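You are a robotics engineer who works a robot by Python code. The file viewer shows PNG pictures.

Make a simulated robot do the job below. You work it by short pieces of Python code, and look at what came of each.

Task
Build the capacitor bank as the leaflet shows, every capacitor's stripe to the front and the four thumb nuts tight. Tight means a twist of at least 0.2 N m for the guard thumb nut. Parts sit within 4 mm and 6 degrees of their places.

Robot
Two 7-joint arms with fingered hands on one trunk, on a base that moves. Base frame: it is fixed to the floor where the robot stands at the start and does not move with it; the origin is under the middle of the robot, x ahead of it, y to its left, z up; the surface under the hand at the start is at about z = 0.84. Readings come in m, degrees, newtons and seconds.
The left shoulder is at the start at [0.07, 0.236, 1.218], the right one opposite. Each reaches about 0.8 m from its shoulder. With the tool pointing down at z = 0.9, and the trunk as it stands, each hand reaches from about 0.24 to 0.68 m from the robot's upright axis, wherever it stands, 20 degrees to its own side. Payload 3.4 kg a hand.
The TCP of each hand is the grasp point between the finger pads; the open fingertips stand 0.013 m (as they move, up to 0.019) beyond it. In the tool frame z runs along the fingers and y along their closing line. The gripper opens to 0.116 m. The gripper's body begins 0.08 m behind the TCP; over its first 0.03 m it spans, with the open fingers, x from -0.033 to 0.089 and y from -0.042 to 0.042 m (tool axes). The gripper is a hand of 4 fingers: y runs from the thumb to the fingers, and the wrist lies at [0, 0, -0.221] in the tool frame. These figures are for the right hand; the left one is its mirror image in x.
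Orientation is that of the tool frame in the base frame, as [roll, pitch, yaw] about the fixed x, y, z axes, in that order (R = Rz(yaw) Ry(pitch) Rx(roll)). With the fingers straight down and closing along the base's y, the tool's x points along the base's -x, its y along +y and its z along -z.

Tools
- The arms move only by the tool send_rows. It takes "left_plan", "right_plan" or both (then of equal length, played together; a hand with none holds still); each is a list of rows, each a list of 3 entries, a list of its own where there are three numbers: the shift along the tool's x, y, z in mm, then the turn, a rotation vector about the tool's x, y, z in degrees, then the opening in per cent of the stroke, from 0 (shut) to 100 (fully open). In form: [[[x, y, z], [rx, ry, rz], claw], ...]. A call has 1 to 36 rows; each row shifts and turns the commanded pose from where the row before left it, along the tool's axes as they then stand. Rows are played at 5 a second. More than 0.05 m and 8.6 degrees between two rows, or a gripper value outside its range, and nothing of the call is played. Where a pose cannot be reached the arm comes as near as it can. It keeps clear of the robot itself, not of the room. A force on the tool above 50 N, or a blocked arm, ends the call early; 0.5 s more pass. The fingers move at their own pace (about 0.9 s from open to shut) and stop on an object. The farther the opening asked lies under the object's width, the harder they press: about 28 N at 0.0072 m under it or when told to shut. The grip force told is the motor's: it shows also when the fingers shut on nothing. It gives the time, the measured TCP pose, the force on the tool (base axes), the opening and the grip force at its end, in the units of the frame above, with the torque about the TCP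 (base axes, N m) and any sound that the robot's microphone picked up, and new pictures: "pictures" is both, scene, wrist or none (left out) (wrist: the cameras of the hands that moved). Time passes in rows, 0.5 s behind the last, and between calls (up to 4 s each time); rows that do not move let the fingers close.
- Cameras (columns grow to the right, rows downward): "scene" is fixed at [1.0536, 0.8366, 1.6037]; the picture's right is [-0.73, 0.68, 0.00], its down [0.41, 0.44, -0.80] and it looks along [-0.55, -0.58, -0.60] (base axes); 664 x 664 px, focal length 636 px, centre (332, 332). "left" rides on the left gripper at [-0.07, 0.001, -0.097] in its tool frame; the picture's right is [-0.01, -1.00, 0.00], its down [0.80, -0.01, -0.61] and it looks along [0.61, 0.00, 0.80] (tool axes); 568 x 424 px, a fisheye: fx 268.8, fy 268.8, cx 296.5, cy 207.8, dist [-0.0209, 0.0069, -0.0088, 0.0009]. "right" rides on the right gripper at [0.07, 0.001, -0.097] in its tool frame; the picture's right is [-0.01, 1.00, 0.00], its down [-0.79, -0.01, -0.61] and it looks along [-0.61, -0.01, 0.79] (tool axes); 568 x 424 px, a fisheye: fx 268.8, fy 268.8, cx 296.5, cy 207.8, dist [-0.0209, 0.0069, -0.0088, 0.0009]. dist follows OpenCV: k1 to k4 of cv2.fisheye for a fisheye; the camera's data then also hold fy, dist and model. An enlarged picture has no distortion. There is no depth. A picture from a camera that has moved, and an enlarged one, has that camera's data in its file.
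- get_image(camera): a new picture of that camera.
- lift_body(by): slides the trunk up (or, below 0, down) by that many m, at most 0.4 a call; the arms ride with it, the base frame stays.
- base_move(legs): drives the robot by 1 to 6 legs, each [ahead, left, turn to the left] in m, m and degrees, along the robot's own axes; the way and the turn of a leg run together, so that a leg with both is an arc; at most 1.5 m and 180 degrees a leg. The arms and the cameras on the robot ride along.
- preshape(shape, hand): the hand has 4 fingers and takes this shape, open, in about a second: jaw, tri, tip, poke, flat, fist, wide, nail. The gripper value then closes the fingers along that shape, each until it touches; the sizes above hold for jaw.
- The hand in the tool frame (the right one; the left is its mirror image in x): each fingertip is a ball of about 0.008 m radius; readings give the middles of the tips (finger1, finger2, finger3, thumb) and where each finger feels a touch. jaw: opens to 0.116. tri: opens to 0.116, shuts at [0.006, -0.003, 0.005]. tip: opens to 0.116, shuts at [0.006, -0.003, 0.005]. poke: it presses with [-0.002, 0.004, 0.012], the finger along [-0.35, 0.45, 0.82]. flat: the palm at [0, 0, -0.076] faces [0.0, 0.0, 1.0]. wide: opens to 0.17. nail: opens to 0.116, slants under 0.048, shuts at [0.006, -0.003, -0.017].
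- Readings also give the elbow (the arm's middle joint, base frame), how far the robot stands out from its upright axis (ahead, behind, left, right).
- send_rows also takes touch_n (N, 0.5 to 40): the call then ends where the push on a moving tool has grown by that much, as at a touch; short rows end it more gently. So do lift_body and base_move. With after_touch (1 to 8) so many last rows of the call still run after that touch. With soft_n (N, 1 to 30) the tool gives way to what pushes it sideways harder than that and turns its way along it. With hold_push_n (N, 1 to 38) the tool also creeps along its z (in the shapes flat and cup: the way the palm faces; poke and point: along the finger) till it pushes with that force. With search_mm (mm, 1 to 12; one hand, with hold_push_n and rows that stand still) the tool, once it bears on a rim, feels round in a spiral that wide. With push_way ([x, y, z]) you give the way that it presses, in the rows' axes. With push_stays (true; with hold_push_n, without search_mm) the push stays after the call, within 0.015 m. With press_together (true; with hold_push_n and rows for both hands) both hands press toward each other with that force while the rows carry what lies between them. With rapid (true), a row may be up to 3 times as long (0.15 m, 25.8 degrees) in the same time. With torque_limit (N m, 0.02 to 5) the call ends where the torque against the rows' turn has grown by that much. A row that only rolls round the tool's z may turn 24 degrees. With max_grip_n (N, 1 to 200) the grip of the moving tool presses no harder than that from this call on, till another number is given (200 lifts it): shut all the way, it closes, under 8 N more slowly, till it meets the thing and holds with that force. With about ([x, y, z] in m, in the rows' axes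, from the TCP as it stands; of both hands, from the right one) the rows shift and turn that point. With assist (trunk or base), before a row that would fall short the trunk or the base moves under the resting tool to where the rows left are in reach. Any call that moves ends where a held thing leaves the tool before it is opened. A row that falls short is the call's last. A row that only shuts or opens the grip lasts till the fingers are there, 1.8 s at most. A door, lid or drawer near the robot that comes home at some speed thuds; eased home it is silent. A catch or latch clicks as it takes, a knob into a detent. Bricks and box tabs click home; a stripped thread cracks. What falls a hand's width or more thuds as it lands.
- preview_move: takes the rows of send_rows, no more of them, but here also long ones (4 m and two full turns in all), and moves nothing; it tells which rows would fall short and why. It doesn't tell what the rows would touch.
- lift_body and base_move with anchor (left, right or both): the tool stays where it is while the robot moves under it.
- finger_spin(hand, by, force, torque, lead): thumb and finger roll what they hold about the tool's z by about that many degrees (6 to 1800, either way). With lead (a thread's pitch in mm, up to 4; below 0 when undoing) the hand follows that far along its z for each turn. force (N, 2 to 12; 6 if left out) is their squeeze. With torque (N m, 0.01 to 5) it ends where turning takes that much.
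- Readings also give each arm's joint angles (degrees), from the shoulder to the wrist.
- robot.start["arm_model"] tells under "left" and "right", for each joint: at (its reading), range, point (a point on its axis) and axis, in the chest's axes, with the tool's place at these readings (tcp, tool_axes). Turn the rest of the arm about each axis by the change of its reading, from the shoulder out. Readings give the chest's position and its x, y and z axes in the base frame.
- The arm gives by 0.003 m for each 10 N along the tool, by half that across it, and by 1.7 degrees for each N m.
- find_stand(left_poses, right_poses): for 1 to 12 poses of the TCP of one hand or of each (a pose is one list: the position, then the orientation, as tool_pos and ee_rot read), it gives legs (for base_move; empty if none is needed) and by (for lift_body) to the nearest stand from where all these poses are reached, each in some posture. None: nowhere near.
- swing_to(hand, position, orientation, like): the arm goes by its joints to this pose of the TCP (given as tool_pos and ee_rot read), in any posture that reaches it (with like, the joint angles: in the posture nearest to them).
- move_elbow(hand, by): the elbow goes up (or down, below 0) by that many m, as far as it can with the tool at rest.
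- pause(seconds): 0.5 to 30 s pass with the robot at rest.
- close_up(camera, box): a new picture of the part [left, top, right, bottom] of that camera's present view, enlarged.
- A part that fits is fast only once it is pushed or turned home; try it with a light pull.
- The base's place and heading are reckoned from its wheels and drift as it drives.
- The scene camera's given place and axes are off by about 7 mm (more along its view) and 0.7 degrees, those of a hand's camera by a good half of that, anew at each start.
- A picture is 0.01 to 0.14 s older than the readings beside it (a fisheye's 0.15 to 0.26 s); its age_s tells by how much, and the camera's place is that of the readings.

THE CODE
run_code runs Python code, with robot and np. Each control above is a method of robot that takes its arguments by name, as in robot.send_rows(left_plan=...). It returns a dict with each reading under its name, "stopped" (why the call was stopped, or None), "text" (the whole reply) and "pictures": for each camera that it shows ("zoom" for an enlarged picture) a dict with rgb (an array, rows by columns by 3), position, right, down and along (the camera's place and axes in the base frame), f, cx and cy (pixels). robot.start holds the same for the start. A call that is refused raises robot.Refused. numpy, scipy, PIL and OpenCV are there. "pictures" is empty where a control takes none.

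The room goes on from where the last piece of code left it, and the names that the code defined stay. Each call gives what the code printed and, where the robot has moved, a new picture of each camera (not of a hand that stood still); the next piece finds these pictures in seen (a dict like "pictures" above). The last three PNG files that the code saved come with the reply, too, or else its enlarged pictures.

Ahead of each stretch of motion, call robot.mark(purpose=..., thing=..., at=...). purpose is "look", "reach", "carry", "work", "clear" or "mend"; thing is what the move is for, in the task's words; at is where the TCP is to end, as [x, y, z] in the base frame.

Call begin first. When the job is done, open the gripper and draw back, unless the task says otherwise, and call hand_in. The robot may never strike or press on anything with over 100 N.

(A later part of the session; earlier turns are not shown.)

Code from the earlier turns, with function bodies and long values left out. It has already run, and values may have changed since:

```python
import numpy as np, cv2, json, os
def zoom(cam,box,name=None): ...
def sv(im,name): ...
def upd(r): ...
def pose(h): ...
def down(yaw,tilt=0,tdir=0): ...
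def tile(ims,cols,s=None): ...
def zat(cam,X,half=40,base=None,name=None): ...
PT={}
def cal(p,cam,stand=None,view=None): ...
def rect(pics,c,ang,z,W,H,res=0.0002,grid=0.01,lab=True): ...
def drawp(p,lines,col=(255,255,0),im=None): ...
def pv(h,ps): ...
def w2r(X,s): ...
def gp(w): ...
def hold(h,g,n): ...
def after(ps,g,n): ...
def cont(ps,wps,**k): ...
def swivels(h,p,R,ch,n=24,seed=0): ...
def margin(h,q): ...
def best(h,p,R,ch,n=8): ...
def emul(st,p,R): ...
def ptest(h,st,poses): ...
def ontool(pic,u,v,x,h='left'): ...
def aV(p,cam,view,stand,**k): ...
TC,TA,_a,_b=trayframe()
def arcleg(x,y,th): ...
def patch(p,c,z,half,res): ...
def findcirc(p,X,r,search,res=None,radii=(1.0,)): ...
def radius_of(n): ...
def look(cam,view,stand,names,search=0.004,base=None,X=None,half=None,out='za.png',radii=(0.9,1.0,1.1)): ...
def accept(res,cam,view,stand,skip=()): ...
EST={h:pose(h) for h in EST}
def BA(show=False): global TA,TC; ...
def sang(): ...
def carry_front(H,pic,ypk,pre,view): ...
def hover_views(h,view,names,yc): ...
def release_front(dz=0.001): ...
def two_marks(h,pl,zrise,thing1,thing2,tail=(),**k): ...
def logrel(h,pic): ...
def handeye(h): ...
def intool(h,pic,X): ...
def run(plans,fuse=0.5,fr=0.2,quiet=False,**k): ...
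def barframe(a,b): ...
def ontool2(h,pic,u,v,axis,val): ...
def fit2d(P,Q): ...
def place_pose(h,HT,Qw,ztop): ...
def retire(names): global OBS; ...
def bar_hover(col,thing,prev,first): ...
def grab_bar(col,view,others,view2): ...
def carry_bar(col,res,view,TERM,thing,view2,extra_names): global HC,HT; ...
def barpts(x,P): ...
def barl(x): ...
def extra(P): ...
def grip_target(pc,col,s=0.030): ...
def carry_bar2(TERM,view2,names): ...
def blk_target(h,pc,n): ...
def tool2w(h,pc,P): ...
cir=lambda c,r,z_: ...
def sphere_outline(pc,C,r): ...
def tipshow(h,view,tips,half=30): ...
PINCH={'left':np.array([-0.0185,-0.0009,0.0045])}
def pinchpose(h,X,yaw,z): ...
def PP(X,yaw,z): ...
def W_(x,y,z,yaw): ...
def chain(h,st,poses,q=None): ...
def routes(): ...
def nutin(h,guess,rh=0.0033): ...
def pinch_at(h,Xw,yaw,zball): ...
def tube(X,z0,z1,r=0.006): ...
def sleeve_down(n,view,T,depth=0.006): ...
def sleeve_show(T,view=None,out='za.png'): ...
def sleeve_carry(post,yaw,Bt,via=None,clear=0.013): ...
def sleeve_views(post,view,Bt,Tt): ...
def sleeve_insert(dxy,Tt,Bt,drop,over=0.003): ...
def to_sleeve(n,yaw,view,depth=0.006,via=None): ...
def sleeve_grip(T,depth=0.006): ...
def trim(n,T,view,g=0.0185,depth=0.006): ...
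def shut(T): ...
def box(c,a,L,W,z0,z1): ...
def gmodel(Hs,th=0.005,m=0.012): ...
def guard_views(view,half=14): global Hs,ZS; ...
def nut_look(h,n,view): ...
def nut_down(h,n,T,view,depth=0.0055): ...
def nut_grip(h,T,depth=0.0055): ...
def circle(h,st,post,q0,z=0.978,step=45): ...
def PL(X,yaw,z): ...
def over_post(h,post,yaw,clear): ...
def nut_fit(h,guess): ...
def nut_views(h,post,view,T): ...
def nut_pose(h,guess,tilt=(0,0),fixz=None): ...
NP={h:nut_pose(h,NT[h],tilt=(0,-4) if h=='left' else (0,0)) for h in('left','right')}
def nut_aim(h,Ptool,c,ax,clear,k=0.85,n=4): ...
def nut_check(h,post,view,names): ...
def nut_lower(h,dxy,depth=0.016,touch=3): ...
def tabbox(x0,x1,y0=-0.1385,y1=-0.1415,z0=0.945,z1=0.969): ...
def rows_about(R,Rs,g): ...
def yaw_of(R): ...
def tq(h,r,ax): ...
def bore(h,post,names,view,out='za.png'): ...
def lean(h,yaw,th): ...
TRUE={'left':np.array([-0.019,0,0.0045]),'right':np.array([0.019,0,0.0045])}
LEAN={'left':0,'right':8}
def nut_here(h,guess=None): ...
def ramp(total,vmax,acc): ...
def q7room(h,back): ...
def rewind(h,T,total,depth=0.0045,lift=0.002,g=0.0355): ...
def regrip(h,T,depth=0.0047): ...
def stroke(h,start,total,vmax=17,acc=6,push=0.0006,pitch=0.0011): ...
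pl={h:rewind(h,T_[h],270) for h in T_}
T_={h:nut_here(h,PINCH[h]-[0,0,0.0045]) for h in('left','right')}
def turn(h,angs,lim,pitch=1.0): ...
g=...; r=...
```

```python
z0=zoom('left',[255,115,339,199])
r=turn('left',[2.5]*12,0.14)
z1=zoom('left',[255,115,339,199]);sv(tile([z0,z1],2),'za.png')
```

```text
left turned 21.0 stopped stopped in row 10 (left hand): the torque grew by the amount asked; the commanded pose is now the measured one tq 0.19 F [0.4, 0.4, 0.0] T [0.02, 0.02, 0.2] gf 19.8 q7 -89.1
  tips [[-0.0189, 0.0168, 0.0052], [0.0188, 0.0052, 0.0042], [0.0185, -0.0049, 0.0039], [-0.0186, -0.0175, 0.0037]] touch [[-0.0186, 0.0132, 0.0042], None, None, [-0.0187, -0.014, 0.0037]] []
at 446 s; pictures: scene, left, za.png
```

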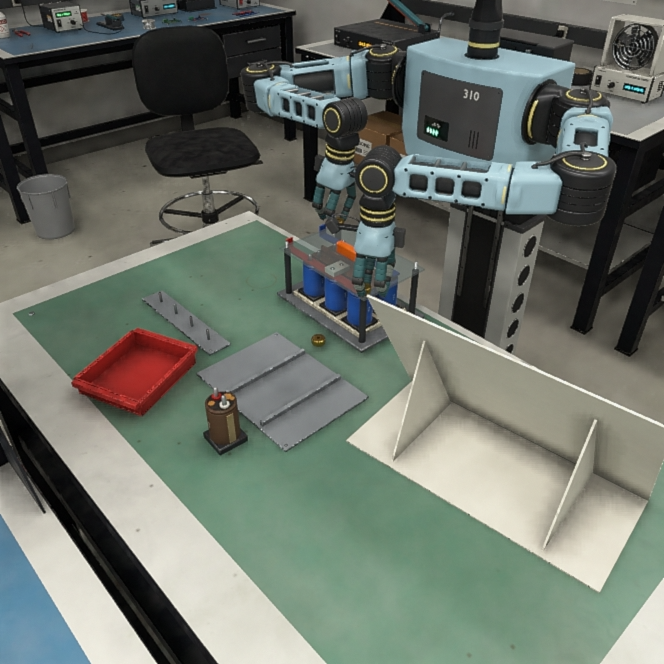

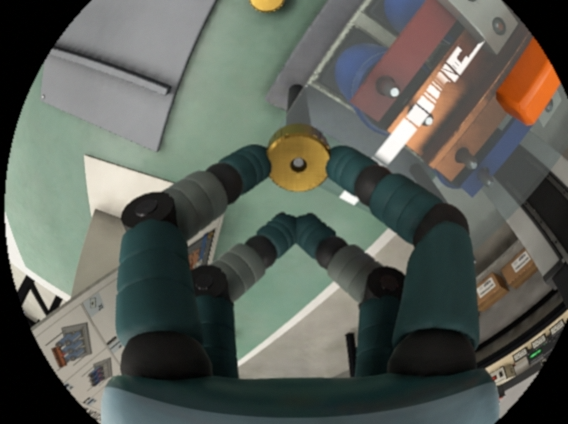

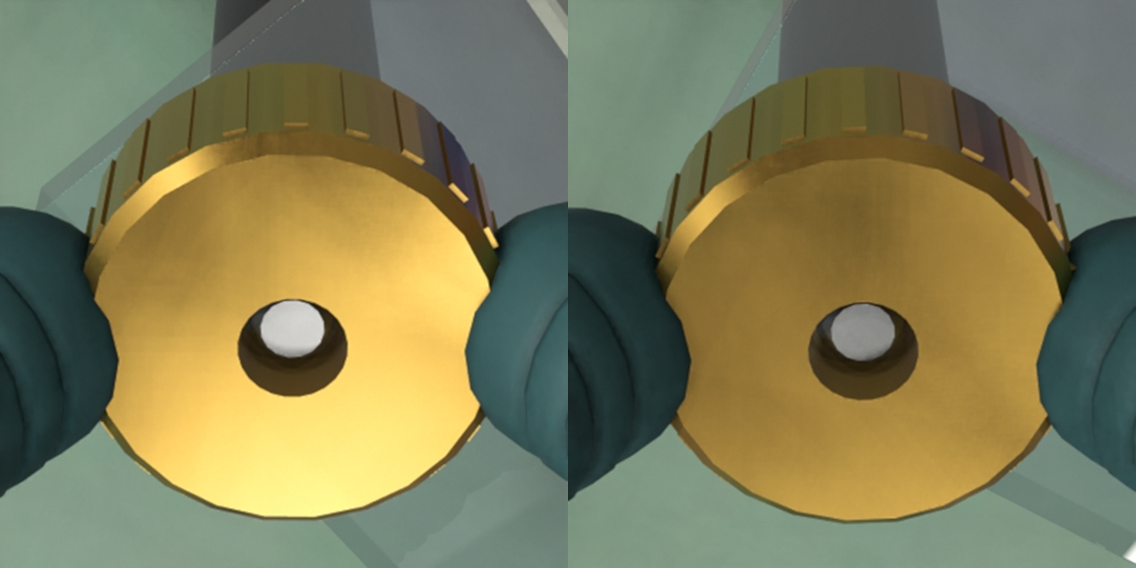

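```python
def rest_tq(h,n=2):
    v=[]
    for i in range(n):
        r=upd(robot.pause(seconds=0.5));v.append(round(tq(h,r,TRUE[h]),3))
    print(h,'torque at rest',v,np.mean(v).round(3));return np.mean(v)
r=turn('left',[2.5]*8,0.16)
rest_tq('left')
z2=zoom('left',[255,115,339,199]);sv(tile([z1,z2],2),'za.png')
```

```text
left turned 19.8 stopped None tq 0.292 F [0.9, 0.5, 0.1] T [-0.01, -0.02, 0.31] gf 20.0 q7 -110.2
  tips [[-0.0193, 0.0181, 0.0043], [0.0188, 0.0052, 0.0042], [0.0185, -0.0049, 0.0039], [-0.0191, -0.0176, 0.0039]] touch [[-0.0192, 0.0123, 0.0043], None, None, [-0.0195, -0.0132, 0.004]] []
left torque at rest [0.25, 0.291] 0.27
at 449 s; pictures: scene, left, za.png
```

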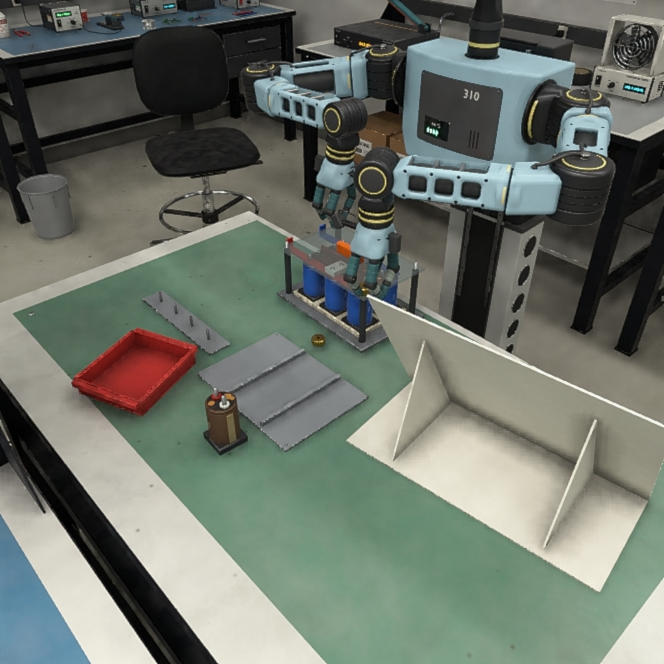

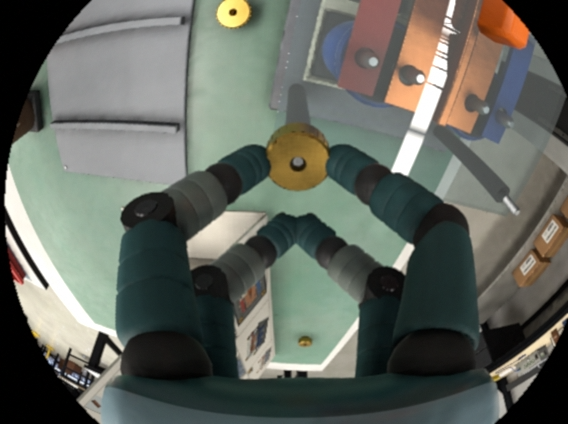

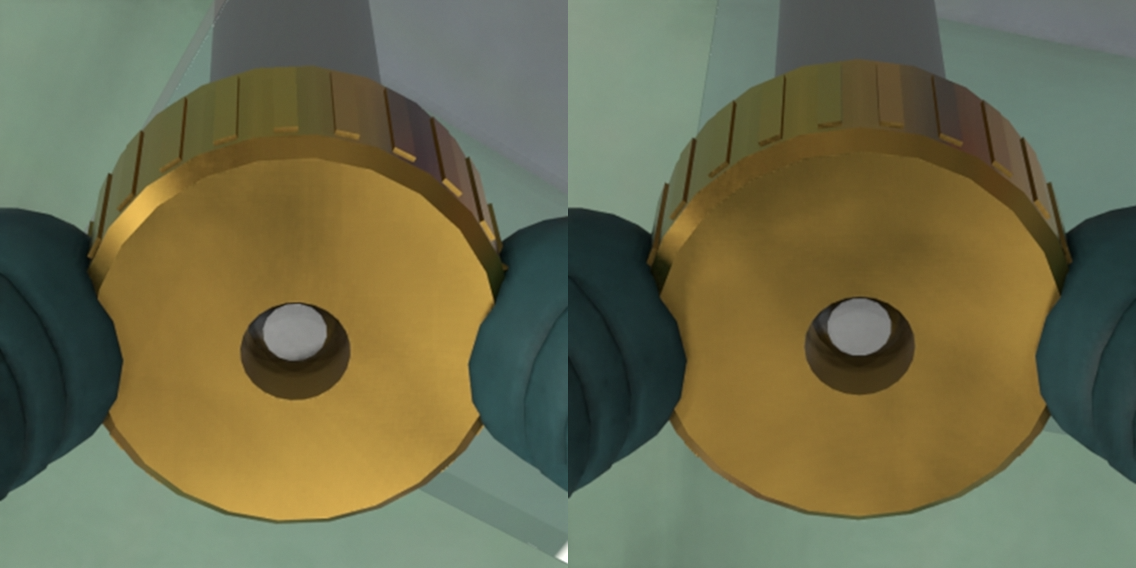

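```python
r=turn('left',[2.5]*3,0.1)
TQ={'PBL':tq('left',r,TRUE['left'])}
robot.mark(purpose='work',thing='thumb nut',at=[float(x) for x in w2r(PT['PFR'],6)+[0,0,0.004]])
r=turn('right',[4]+[8]*31,0.13)
z0=zoom('right',[255,115,339,199],'za.png')
```

```text
left turned 7.3 stopped None tq 0.328 F [-0.4, 0.2, 0.4] T [0.03, 0.02, 0.32] gf 19.9 q7 -117.6
  tips [[-0.0193, 0.0181, 0.0043], [0.0188, 0.0052, 0.0042], [0.0185, -0.0049, 0.0039], [-0.0191, -0.0176, 0.0039]] touch [[-0.0187, 0.013, 0.0039], None, None, [-0.018, -0.014, 0.0052]] []
right turned 175.9 stopped stopped in row 24 (right hand): the torque grew by the amount asked; the commanded pose is now the measured one tq 0.069 F [0.9, -2.6, 0.8] T [-0.01, 0.0, 0.07] gf 20.0 q7 64.4
  tips [[0.0196, 0.0182, 0.0035], [-0.0188, 0.0039, 0.0056], [-0.0183, -0.0049, 0.0051], [0.0181, -0.0179, 0.0045]] touch [[0.0172, 0.0124, 0.0043], None, None, [0.0182, -0.0127, 0.0035]] []
at 456 s; pictures: scene, right, left, za.png
```

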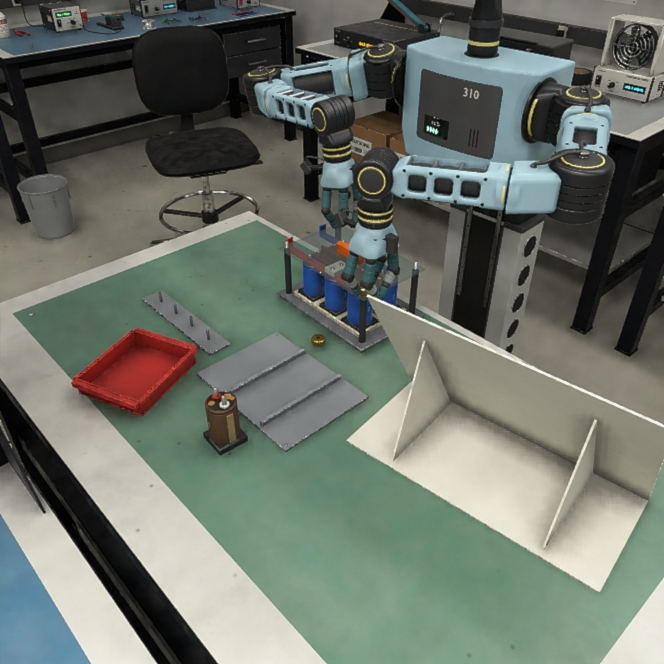

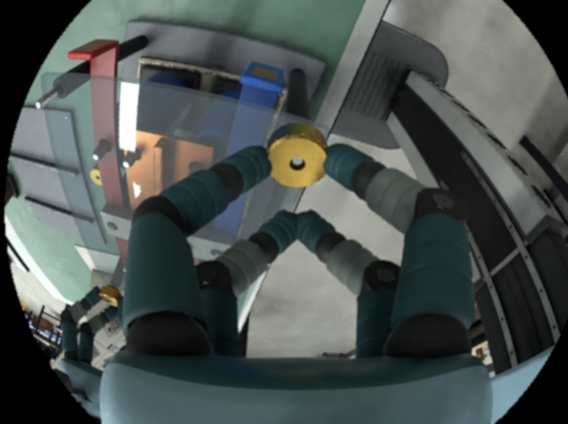

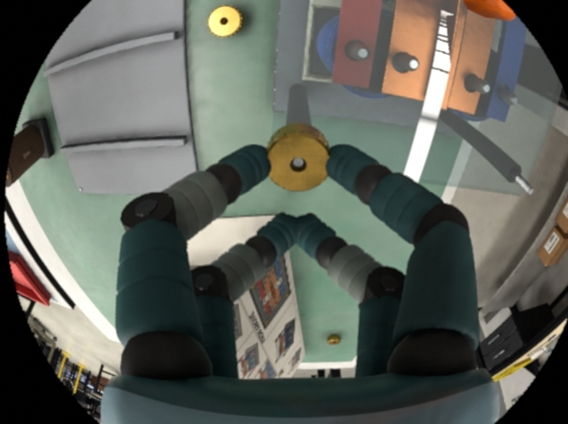

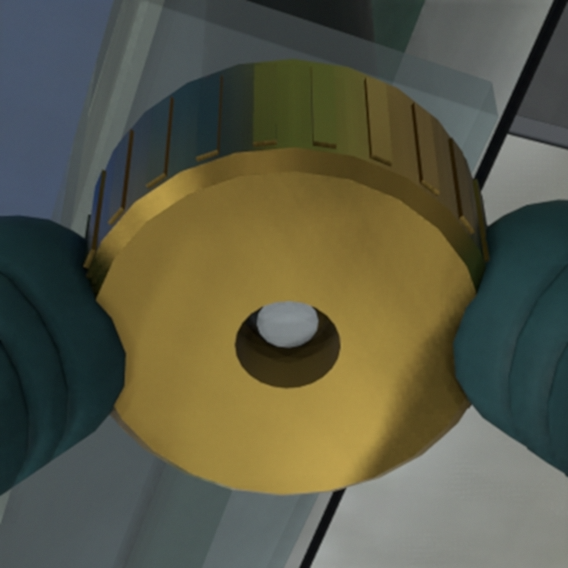

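```python
r=turn('right',[3]*16,0.30)
TQ['PFR']=rest_tq('right')
z1=zoom('right',[255,115,339,199]);sv(tile([z0,z1],2),'za.png')
```

```text
right turned 47.6 stopped None tq 0.236 F [-2.6, 1.7, 0.9] T [0.02, -0.05, 0.18] gf 19.8 q7 113.5
  tips [[0.0196, 0.0182, 0.0035], [-0.0188, 0.0039, 0.0056], [-0.0183, -0.0049, 0.0051], [0.0187, -0.0192, 0.0035]] touch [[0.0182, 0.0129, 0.004], None, None, [0.019, -0.0137, 0.0041]] []
right torque at rest [0.235, 0.238] 0.236
at 462 s; pictures: scene, right, za.png
```

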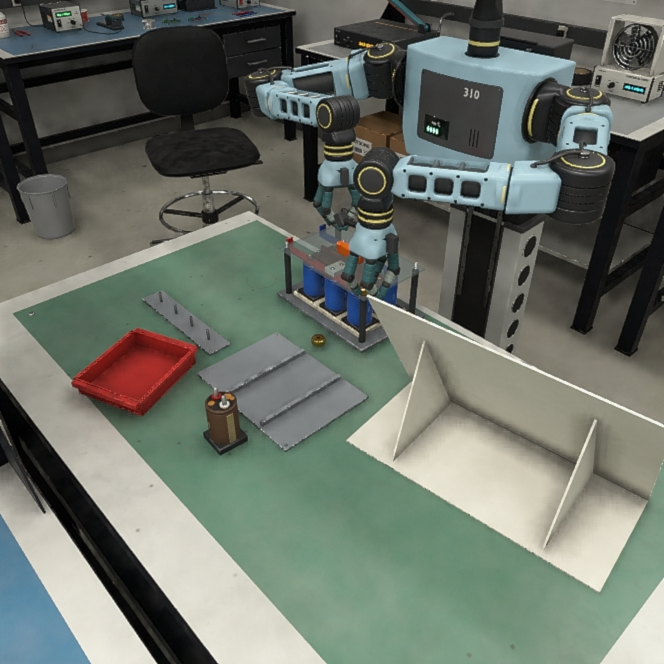

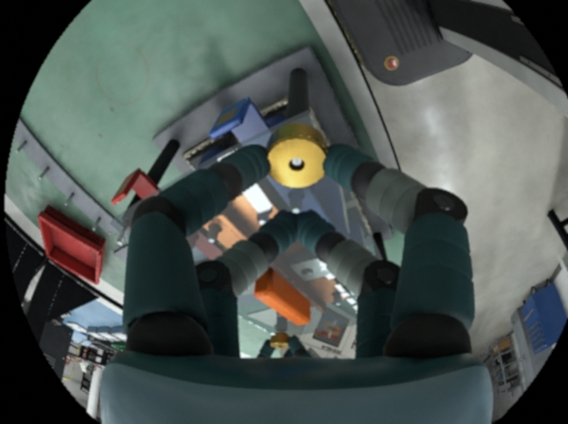

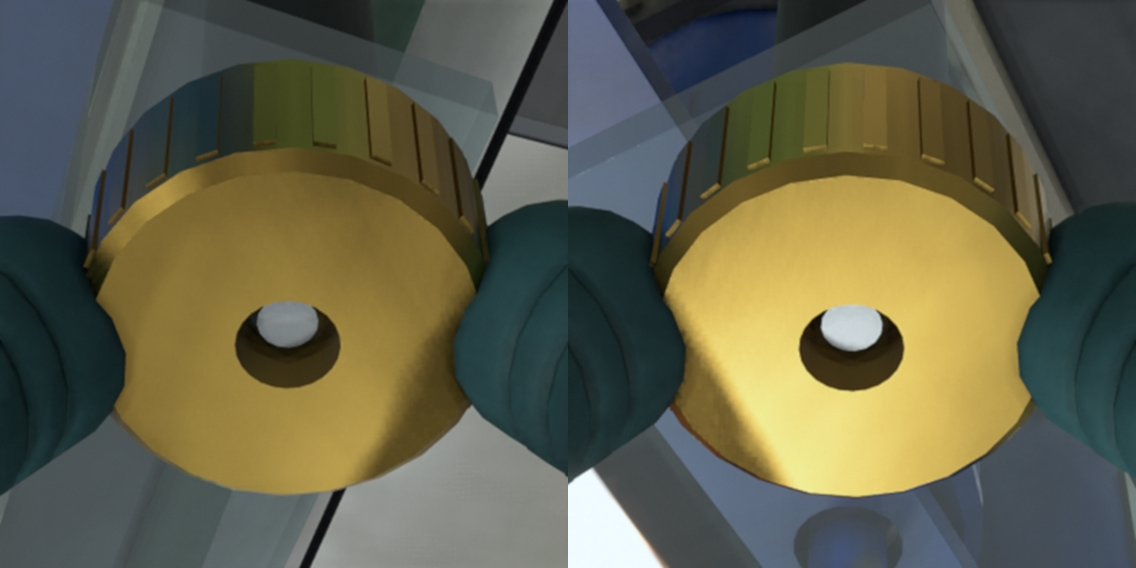

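```python
r=turn('right',[3]*6,0.14)
TQ['PFR']=rest_tq('right');print(r['right_tool_pos'])
T_={h:nut_here(h) for h in('left','right')};print(T_)
sv(tile([NP[h][2] for h in NP],2),'za.png')
```

```text
right turned 18.1 stopped None tq 0.125 F [1.5, 4.7, 0.2] T [0.02, 0.0, 0.08] gf 20.0 q7 132.4
  tips [[0.0188, 0.0169, 0.0043], [-0.0188, 0.0039, 0.0056], [-0.0183, -0.0049, 0.0051], [0.0173, -0.0175, 0.0041]] touch [[0.0201, 0.0128, 0.0039], None, None, [0.0198, -0.0144, 0.0039]] []
right torque at rest [0.137, 0.139] 0.138
[0.198, -0.0426, 0.9826]
left top [-0.0216 -0.0008 -0.0011] tilt x,y [0.1 0.1] bottom [-0.0215 -0.0008  0.0159] res [0.0, -0.4, 0.3, 0.3] 0.35
right top [ 0.0219  0.0003 -0.0006] tilt x,y [0.  7.6] bottom [0.0242 0.0003 0.0163] res [-0.0, -0.7, 0.0, 1.0] 0.7
{'left': array([-0.0221,  0.0001, -0.0011]), 'right': array([ 0.0221, -0.0001, -0.0006])}
at 465 s; pictures: scene, right, za.png
```

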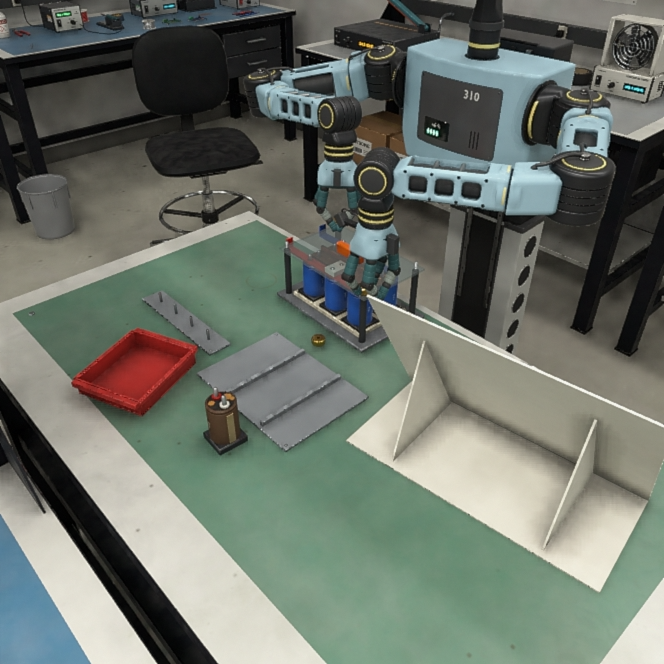

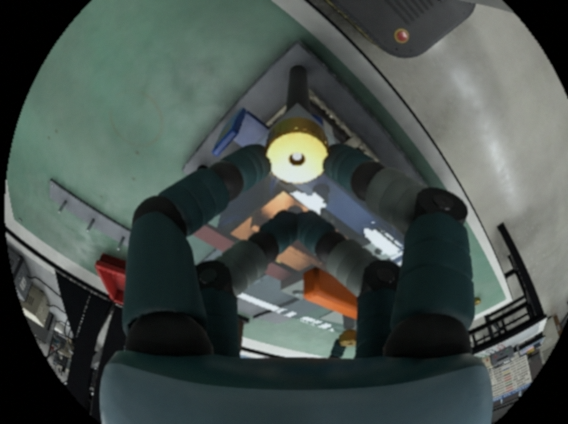

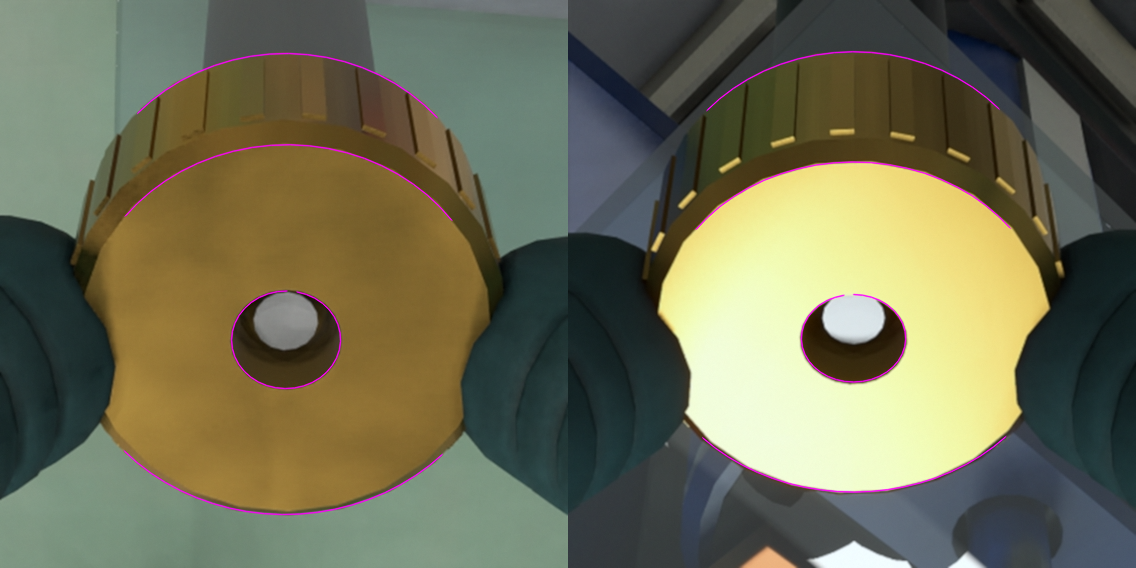

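```python
print([l for l in r['text'].split('\n') if l.split(':')[0] not in robot.start])
bL=robot.get_image(camera='left')['pictures']['left'];logrel('left',bL);bc=cal(bL,'left',6)
res=look('left','L88',6,['nutD','nutB','BLr','BLw','FLr','PFL'],base=bL,search=0.006,radii=(1.0,1.1),out='zb.png')
z=zoom('left',[230,200,400,370],'za.png');zc=cal(z,'left',6)
sv(rect([bc],[0.27,0.55],0,0.842,0.5,0.3,res=0.0005,grid=0.05),'zc.png')
```

```text
['left_touch: [[-0.0191, 0.0134, 0.0035], -, -, [-0.0182, -0.0141, 0.0042]]', 'right_touch: [[0.0201, 0.0128, 0.0039], -, -, [0.0198, -0.0144, 0.0039]]', "right joints allow a turn about the tool's z of: [40.0, -300.0]"]
nutD off mm [-0.2  2.5] score 0.92 r 3.0
nutB off mm [-0.1  1. ] score 1.69 r 3.3
BLr off mm [-0.2  0.8] score 1.02 r 2.0
BLw off mm [-0.2  0.8] score 1.41 r 2.0
FLr off mm [-0.1  0.8] score 1.0 r 2.0
PFL off mm [0.  0.8] score 0.6 r 2.0
at 465 s; pictures: zb.png, za.png, zc.png
```

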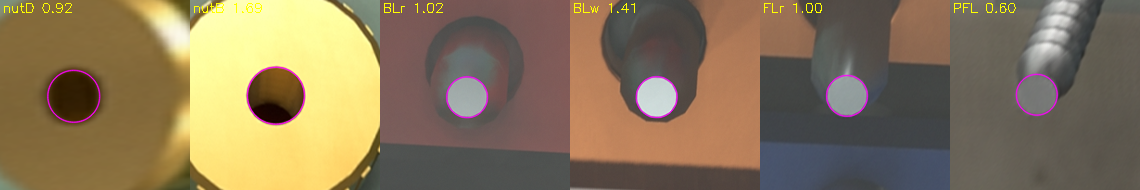

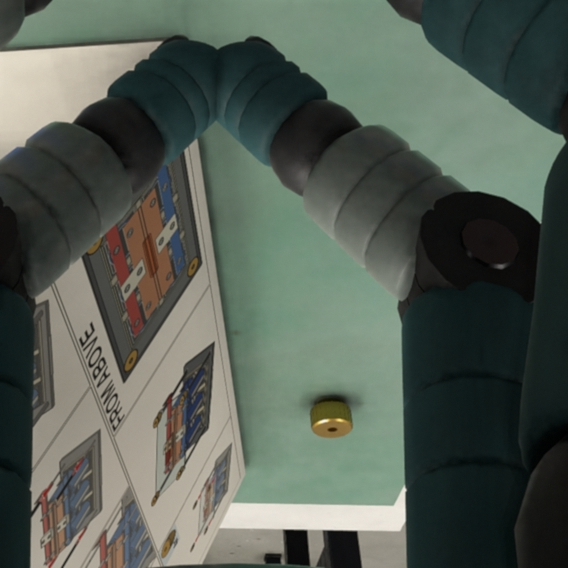

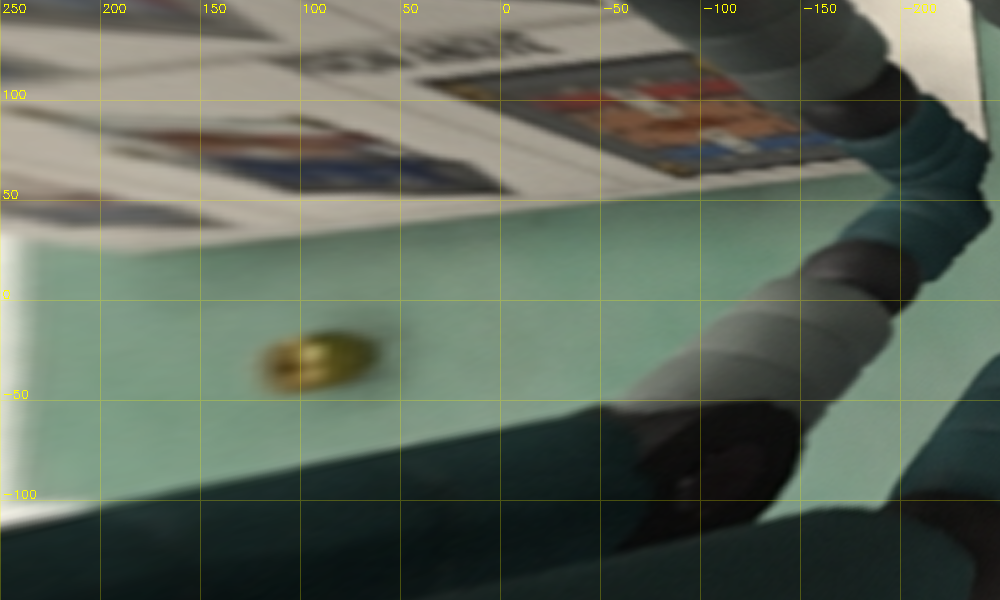

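```python
p,R=EST['left'];pn,Rn=pinch_at('left',PT['nutD'],215,0.8523)
plL=[(p+[0,0,0.0005],R,gp(0.030)),(p+[0,0,0.002],R,gp(0.037))]
plL+=cont(plL,[dict(p=p+[0,0,0.05],r=0.02,v=0.02),dict(p=[0.255,0.40,1.025],R=down(155),g=gp(0.040),r=0.08),dict(p=pn+[-0.003,-0.012,0.08],R=Rn,r=0.03),dict(p=pn+[0,0,0.032],v=0.02)],v=0.04,a=8)
plL+=after(plL,gp(0.040),2)
def rewind_slow(h,T,total,depth=0.0055,lift=0.003,g=0.0355):
    p,R=EST[h];N=p+R@T;y0=yaw_of(R);th=LEAN[h];A0=R.T@(N-[0,0,depth]-p);A1=TRUE[h]
    ps=[(p+[0,0,lift*0.4],R,gp(0.028)),(p+[0,0,lift],R,gp(0.031))];an=ramp(total,8.2,4)
    for i,a in enumerate(an):
        s=min(1,(i+1)/4);Ri=lean(h,y0+a,th);e=min(1,(len(an)-1-i)/3)
        pi=N-[0,0,depth]-Ri@(A0+(A1-A0)*s);pi[2]=pi[2]*(1-e)+(p[2]+lift)*e;ps.append((pi,Ri,gp(0.031+(g-0.031)*s)))
    return ps+after(ps,gp(g),2)
plR=rewind_slow('right',T_['right'],80)
if pv('left',plL) and pv('right',plR):
    i=next(i for i,q in enumerate(plL) if q[0][2]>p[2]+0.035)+1
    robot.mark(purpose='clear',thing='thumb nut',at=[float(x) for x in plL[i-1][0]])
    r=run({'left':plL[:i],'right':plR[:i]},quiet=True,fuse=0)
    if not r['stopped']:
        robot.mark(purpose='reach',thing='thumb nut',at=[float(x) for x in pn])
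        r=run({'left':plL[i:],'right':plR[i:]})
TL=nut_look('left','nutD','L89')
T_['right']=nut_here('right',PINCH['right']-[0,0,0.0055]);print(T_['right'])
```

```text
25 rows; every row is in reach
15 rows; every row is in reach
left err mm [-1.1  0.7 -1.2] deg [-0.08 -0.06 -0.  ]
right err mm [-0.4 -1.4  0.3] deg [-0.05  0.08 -0.39]
t 471.3 stopped: None
left [0.2316, 0.609, 0.8876] [-179.9, 0.0, -145.0] F [0.3, 0.2, -0.1] T [-0.03, 0.02, 0.01] w 0.0402 gf 0.0 q [73.4, 91.6, -90.8, 92.9, -90.5, 72.4, -54.4] elb [-0.0631, 0.5827, 1.2006]
right [0.1716, -0.0433, 0.982] [179.9, 8.0, -58.4] F [0.8, 0.4, -0.9] T [0.01, -0.01, -0.01] w 0.0342 gf 0.1 q [74.0, 53.1, -75.6, 135.5, -90.6, 91.6, 50.4] elb [0.113, -0.3656, 1.1635]
['left_mean force: [0.12, -0.13, -0.33]', 'right_mean force: [-0.13, -0.04, -0.07]', "left joints allow a turn about the tool's z of: [110.0, -220.0]", "right joints allow a turn about the tool's z of: [120.0, -220.0]"]
nutD off mm [ 0.2 -0. ] score 1.27 r 3.3
nut top in tool [-0.0202 -0.0014  0.0306]
right top [ 0.0201 -0.0022 -0.0015] tilt x,y [0.3 7.8] bottom [ 0.0224 -0.0023  0.0154] res [-0.5, -0.5, -0.1, 0.8] 0.51
[ 0.0203 -0.0026 -0.0015]
at 471 s; pictures: scene, right, left, za.png
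```

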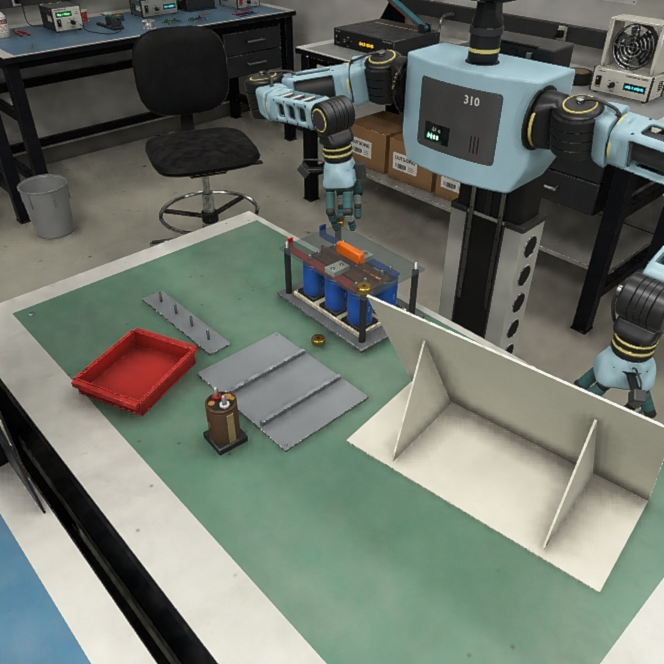

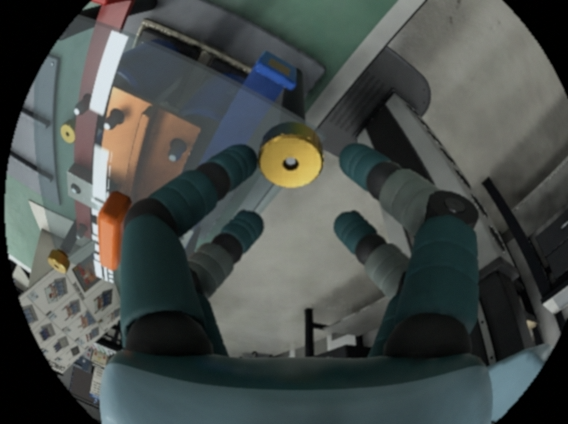

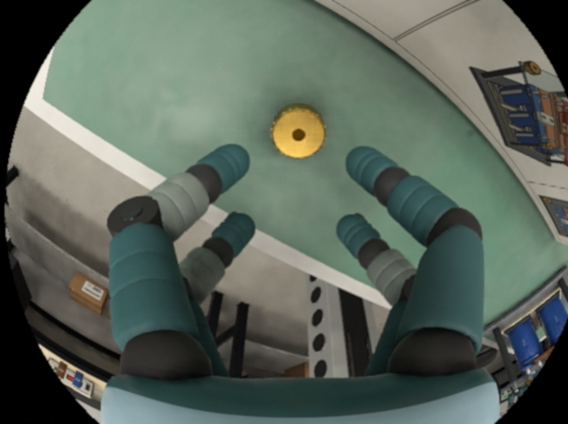

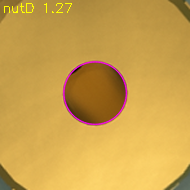

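```python
h='right';robot.mark(purpose='work',thing='thumb nut',at=[float(x) for x in w2r(PT['PFR'],6)+[0,0,0.004]])
g=regrip(h,T_[h]+[0.0005,0,0],depth=0.0055);g=[(g[0][0],g[0][1],gp(0.033))]+g+[g[-1]]*3
r=run({h:g},max_grip_n=25)
print(nut_here(h,PINCH[h]-[0,0,0.0055]));z0=zoom('right',[255,115,339,199])
t0=tq(h,r,TRUE[h]);print('tq0',t0)
r=turn(h,[2]*10,0.30)
z1=zoom('right',[255,115,339,199]);sv(tile([z0,z1],2),'za.png')
```

```text
right trim mm [ 3.6 -0.9  0.2]
right err mm [-1.4 -1.2 -0. ] deg [ 0.04  0.12 -0.41]
t 473.6 stopped: None
right [0.1741, -0.0447, 0.982] [179.9, 8.1, -58.5] F [0.3, 0.2, -0.7] T [0.01, 0.03, -0.02] w 0.0162 gf 24.6 q [74.0, 53.2, -75.5, 134.9, -90.4, 91.7, 49.8] elb [0.1126, -0.3643, 1.1649]
['left_mean force: [-0.18, -0.12, 0.14]', 'right_mean force: [0.21, 0.02, 0.03]', 'right_touch: [[0.0196, 0.0125, 0.0036], -, -, [0.0188, -0.0136, 0.0035]]', "right joints allow a turn about the tool's z of: [120.0, -220.0]"]
right top [ 0.0166 -0.0001 -0.0008] tilt x,y [0.2 7.7] bottom [ 0.0189 -0.0002  0.0161] res [-0.3, -0.5, -0.0, 0.8] 0.65
[ 0.0168 -0.0005 -0.0008]
tq0 -0.023445234761790577
right turned 19.7 stopped None tq 0.215 F [-0.3, -7.7, 0.2] T [-0.04, 0.0, 0.18] gf 24.9 q7 69.1
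  tips [[0.019, 0.0171, 0.0037], [-0.0181, 0.0051, 0.0043], [-0.0191, -0.003, 0.0039], [0.0193, -0.0168, 0.0028]] touch [[0.0169, 0.0121, 0.004], None, None, [0.0183, -0.0122, 0.0032]] []
at 477 s; pictures: scene, right, za.png
```

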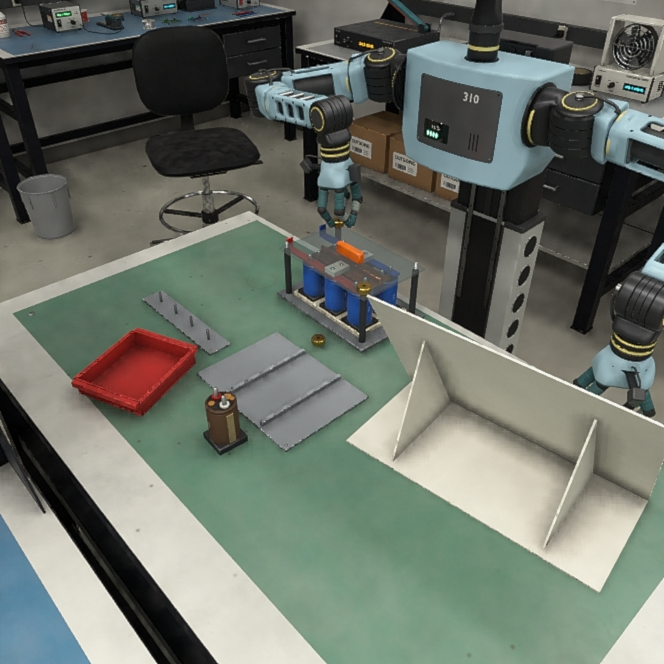

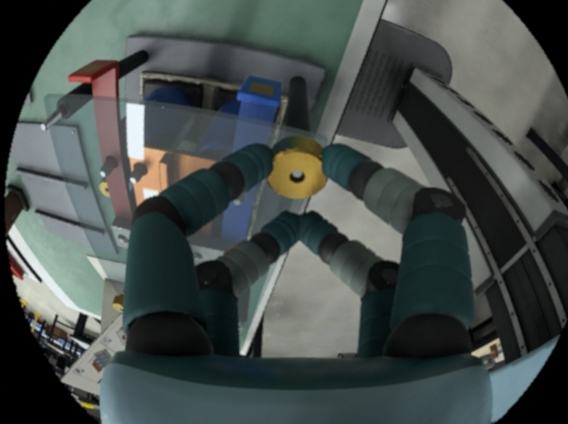

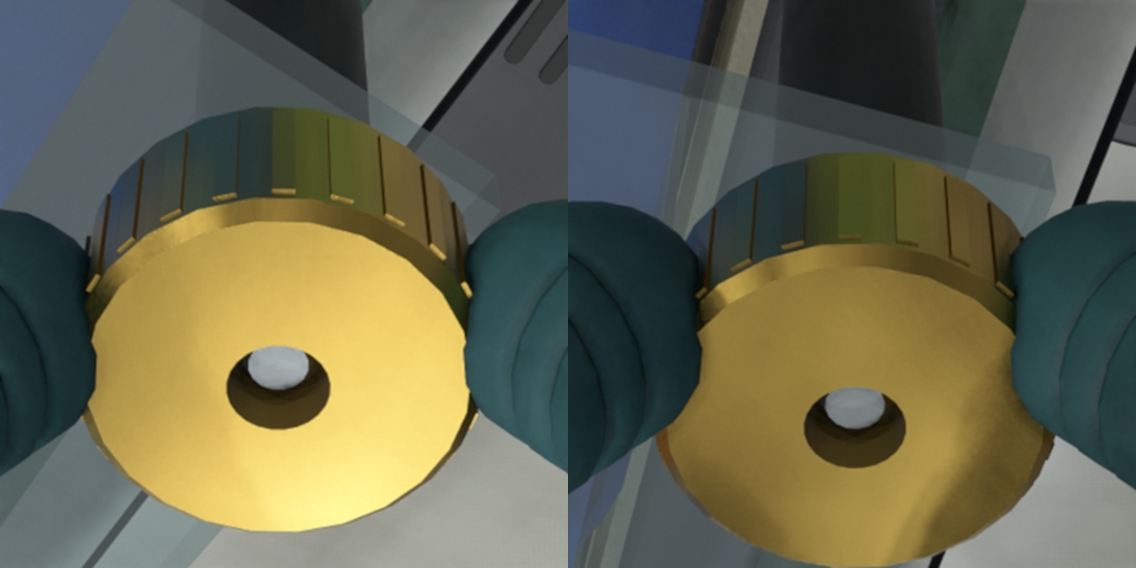

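```python
h='right';T=nut_here(h,[0.0138,0,-0.002]);print(T)
p,R=EST[h];N=p+R@T;y0=yaw_of(R);LEAN['right']=0
robot.mark(purpose='mend',thing='thumb nut',at=[float(x) for x in N])
ps=[(p,R,gp(0.028)),(p+[0,0,0.001],R,gp(0.034))]
A0=R.T@(N-[0,0,0.005]-p)
for i in range(1,5):
    s=i/4;Ri=lean(h,y0+20*s,8*(1-s));ps.append((N-[0,0,0.005]+[0,0,0.001*(1-s)]-Ri@(A0+(TRUE[h]-A0)*s),Ri,gp(0.034)))
r=run({h:ps+after(ps,gp(0.034),2)})
T_[h]=nut_here(h,PINCH[h]-[0,0,0.005]);print(T_[h])
b=robot.get_image(camera='right')['pictures']['right']
rs=look('scene','S',0,['PFL','PBR'],search=0.003,radii=(1.0,),out='zb.png')
s=zat('scene',TC+[0,0,-0.02],75);sc=cal(s,'scene',0,'S');sv(drawp(sc,[cir(PT[n],0.002,PT[n][2]) for n in['PFL','PBR','PBL','PFR','BLr','BRr','FLw','BMr']]),'za.png')
```

```text
right top [ 0.0136  0.0004 -0.0007] tilt x,y [0.  7.2] bottom [0.0158 0.0004 0.0161] res [-0.2, -0.1, 0.1, 0.6] 0.48
[ 0.0138 -0.     -0.0007]
right err mm [ 2.1  3.8 -1.4] deg [ 0.16 -0.25 -0.5 ]
t 479.6 stopped: None
right [0.1735, -0.0385, 0.9801] [-179.7, 0.0, -58.4] F [1.0, 0.1, -0.3] T [0.0, 0.0, -0.02] w 0.0339 gf 0.2 q [76.0, 46.9, -79.2, 136.0, -96.8, 96.9, 56.8] elb [0.1329, -0.342, 1.1664]
['left_mean force: [0.12, -0.13, 0.17]', 'right_mean force: [0.1, -0.24, 0.11]', "right joints allow a turn about the tool's z of: [120.0, -230.0]"]
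right top [0.021  0.0018 0.0004] tilt x,y [-0.4  0.3] bottom [0.0211 0.002  0.0173] res [-0.3, -0.9, 0.0, 1.4] 1.03
[0.0212 0.0014 0.0004]
PFL off mm [2.2 2.2] score 0.42 r 2.0
PBR off mm [-1.  -0.7] score 0.45 r 2.0
at 480 s; pictures: scene, right, zb.png, za.png
```

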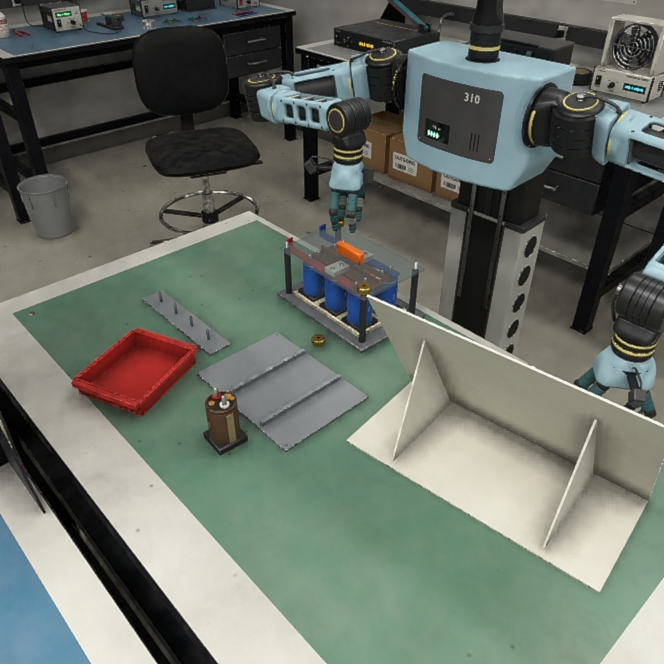

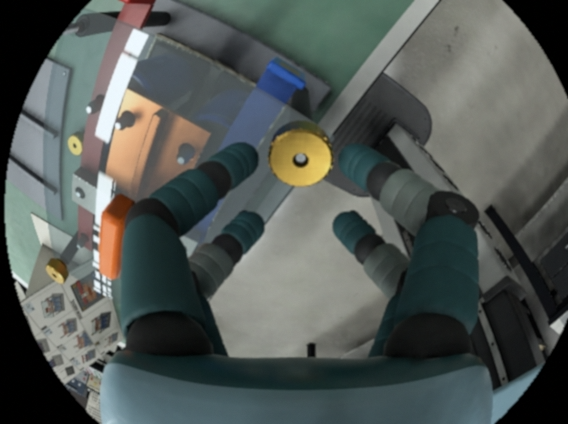

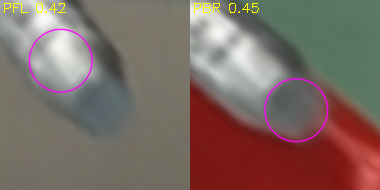

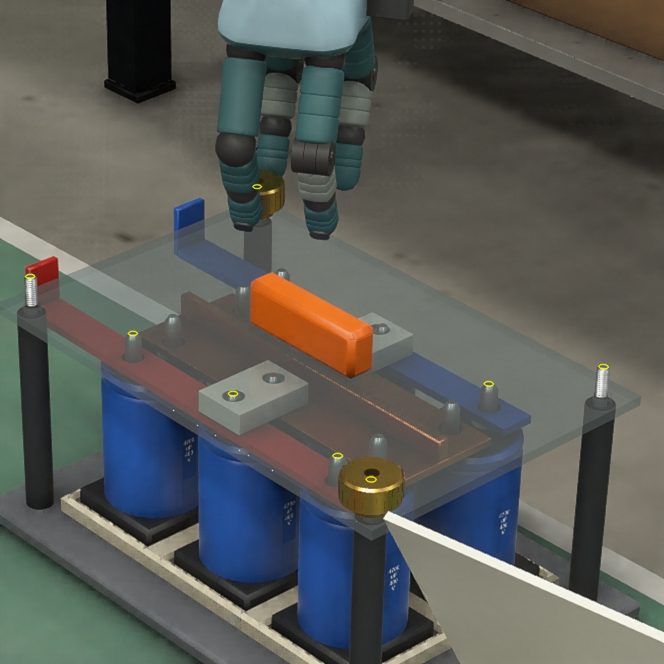

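```python
def centre(h,T,depth=0.0052,g=0.031,tol=0.0007,tries=2):
    for k in range(tries):
        e=T-(TRUE[h]-[0,0,depth])
        if abs(e[0])<tol and abs(e[1])<0.001 and abs(e[2])<0.0013: break
        p,R=EST[h];r=run({h:[(p+R@e,R,gp(g))]*2},quiet=True,fuse=0)
        T=nut_here(h,PINCH[h]-[0,0,depth]);print('centred to',T)
    return T
robot.mark(purpose='work',thing='thumb nut',at=[float(x) for x in w2r(PT['PFR'],6)+[0,0,0.004]])
T=centre(h,T_[h])
if abs(T[0]-0.019)<0.001:
    r=run({h:hold(h,0.0,6)},max_grip_n=22,fuse=0)
    print(nut_here(h));z0=zoom('right',[255,115,339,199])
    r=turn(h,[2]*3,0.30);z1=zoom('right',[255,115,339,199])
    sv(tile([z0,z1],2),'za.png')
```

```text
right top [ 0.0193  0.0005 -0.0013] tilt x,y [-0.4  0. ] bottom [0.0193 0.0006 0.0157] res [-0.3, -1.0, 0.2, 1.4] 1.02
centred to [ 0.0195  0.0001 -0.0013]
right err mm [ 0.2  2.5 -1.2] deg [ 0.13 -0.2  -0.4 ]
t 482.4 stopped: None
right [0.1726, -0.0405, 0.9785] [-179.7, 0.0, -58.4] F [-1.4, 0.4, 0.5] T [-0.01, 0.05, -0.05] w 0.0156 gf 22.3 q [75.8, 47.4, -79.4, 136.2, -97.0, 96.7, 56.6] elb [0.1303, -0.345, 1.1671]
['left_mean force: [0.06, -0.18, -0.28]', 'right_mean force: [-0.2, 0.01, 0.21]', 'right_touch: [[0.0193, 0.0124, 0.005], -, -, [0.0172, -0.0129, 0.004]]', "right joints allow a turn about the tool's z of: [120.0, -230.0]"]
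right top [ 0.0193  0.0002 -0.0017] tilt x,y [-0.3  0. ] bottom [0.0194 0.0003 0.0153] res [-0.3, -0.9, 0.2, 1.4] 0.93
[ 0.0195 -0.0002 -0.0017]
right turned 5.9 stopped None tq 0.176 F [-1.2, -1.9, 0.8] T [0.02, 0.04, 0.14] gf 22.0 q7 61.9
  tips [[0.019, 0.017, 0.0054], [-0.019, 0.0026, 0.0037], [-0.0191, -0.0072, 0.0031], [0.0184, -0.0184, 0.0042]] touch [[0.018, 0.0133, 0.0046], None, None, [0.0191, -0.0128, 0.0044]] []
at 484 s; pictures: scene, right, za.png
```

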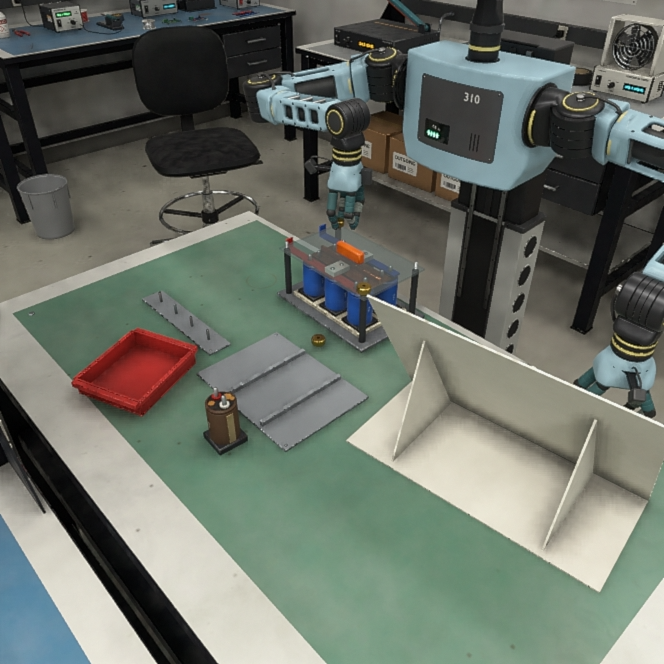

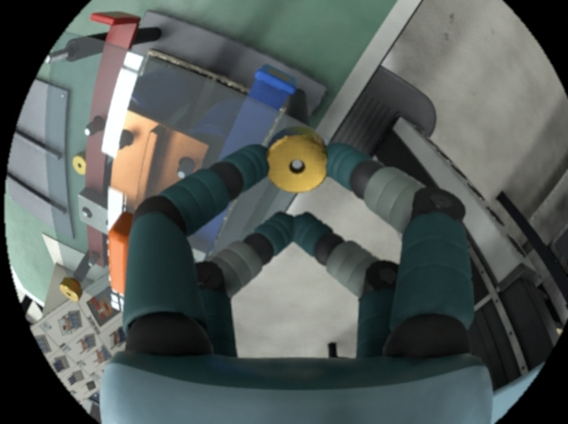

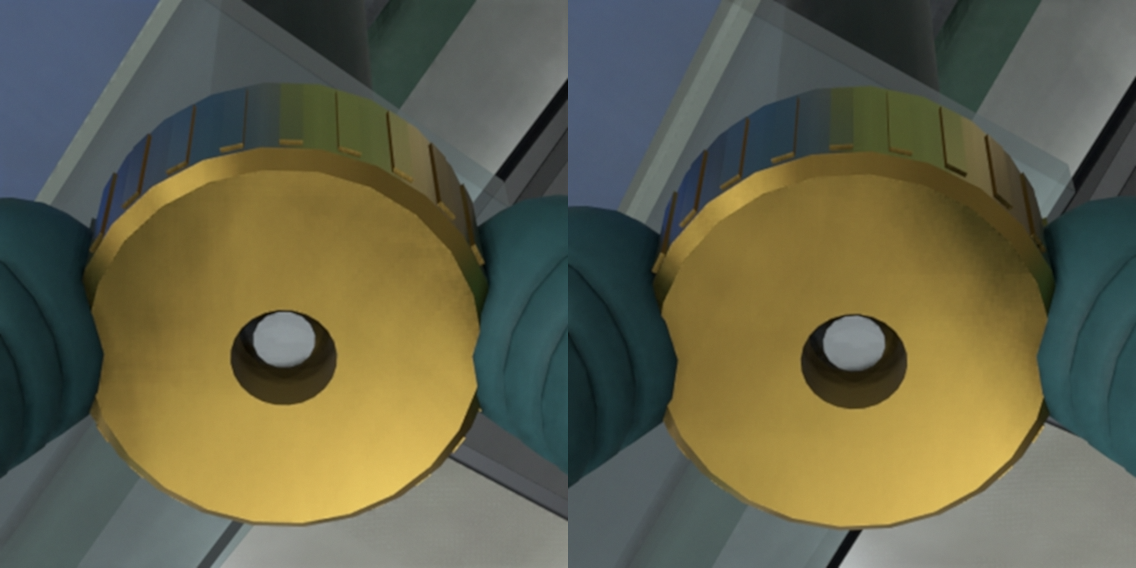

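```python
ims=[z1]
for k in range(3):
    r=turn(h,[2]*3,0.25);ims.append(zoom('right',[255,115,339,199]));t=tq(h,r,TRUE[h])
    if t>0.31 or np.linalg.norm(r['right_ft_force'][:2])>5: break
sv(tile(ims,2),'za.png')
```

```text
right turned 6.0 stopped None tq 0.301 F [0.0, -1.7, 0.3] T [0.03, 0.09, 0.29] gf 22.0 q7 67.5
  tips [[0.0183, 0.0175, 0.0045], [-0.019, 0.0026, 0.0037], [-0.0191, -0.0072, 0.0031], [0.0184, -0.0184, 0.0042]] touch [[0.0186, 0.0122, 0.0055], None, None, [0.0177, -0.0143, 0.0047]] []
right turned 5.8 stopped None tq 0.333 F [-1.7, -0.4, -0.2] T [0.07, -0.01, 0.3] gf 22.5 q7 73.4
  tips [[0.0183, 0.0175, 0.0045], [-0.019, 0.0026, 0.0037], [-0.0191, -0.0072, 0.0031], [0.0184, -0.0184, 0.0042]] touch [[0.0176, 0.0123, 0.0048], None, None, [0.0191, -0.0146, 0.0044]] []
at 486 s; pictures: scene, right, za.png
```

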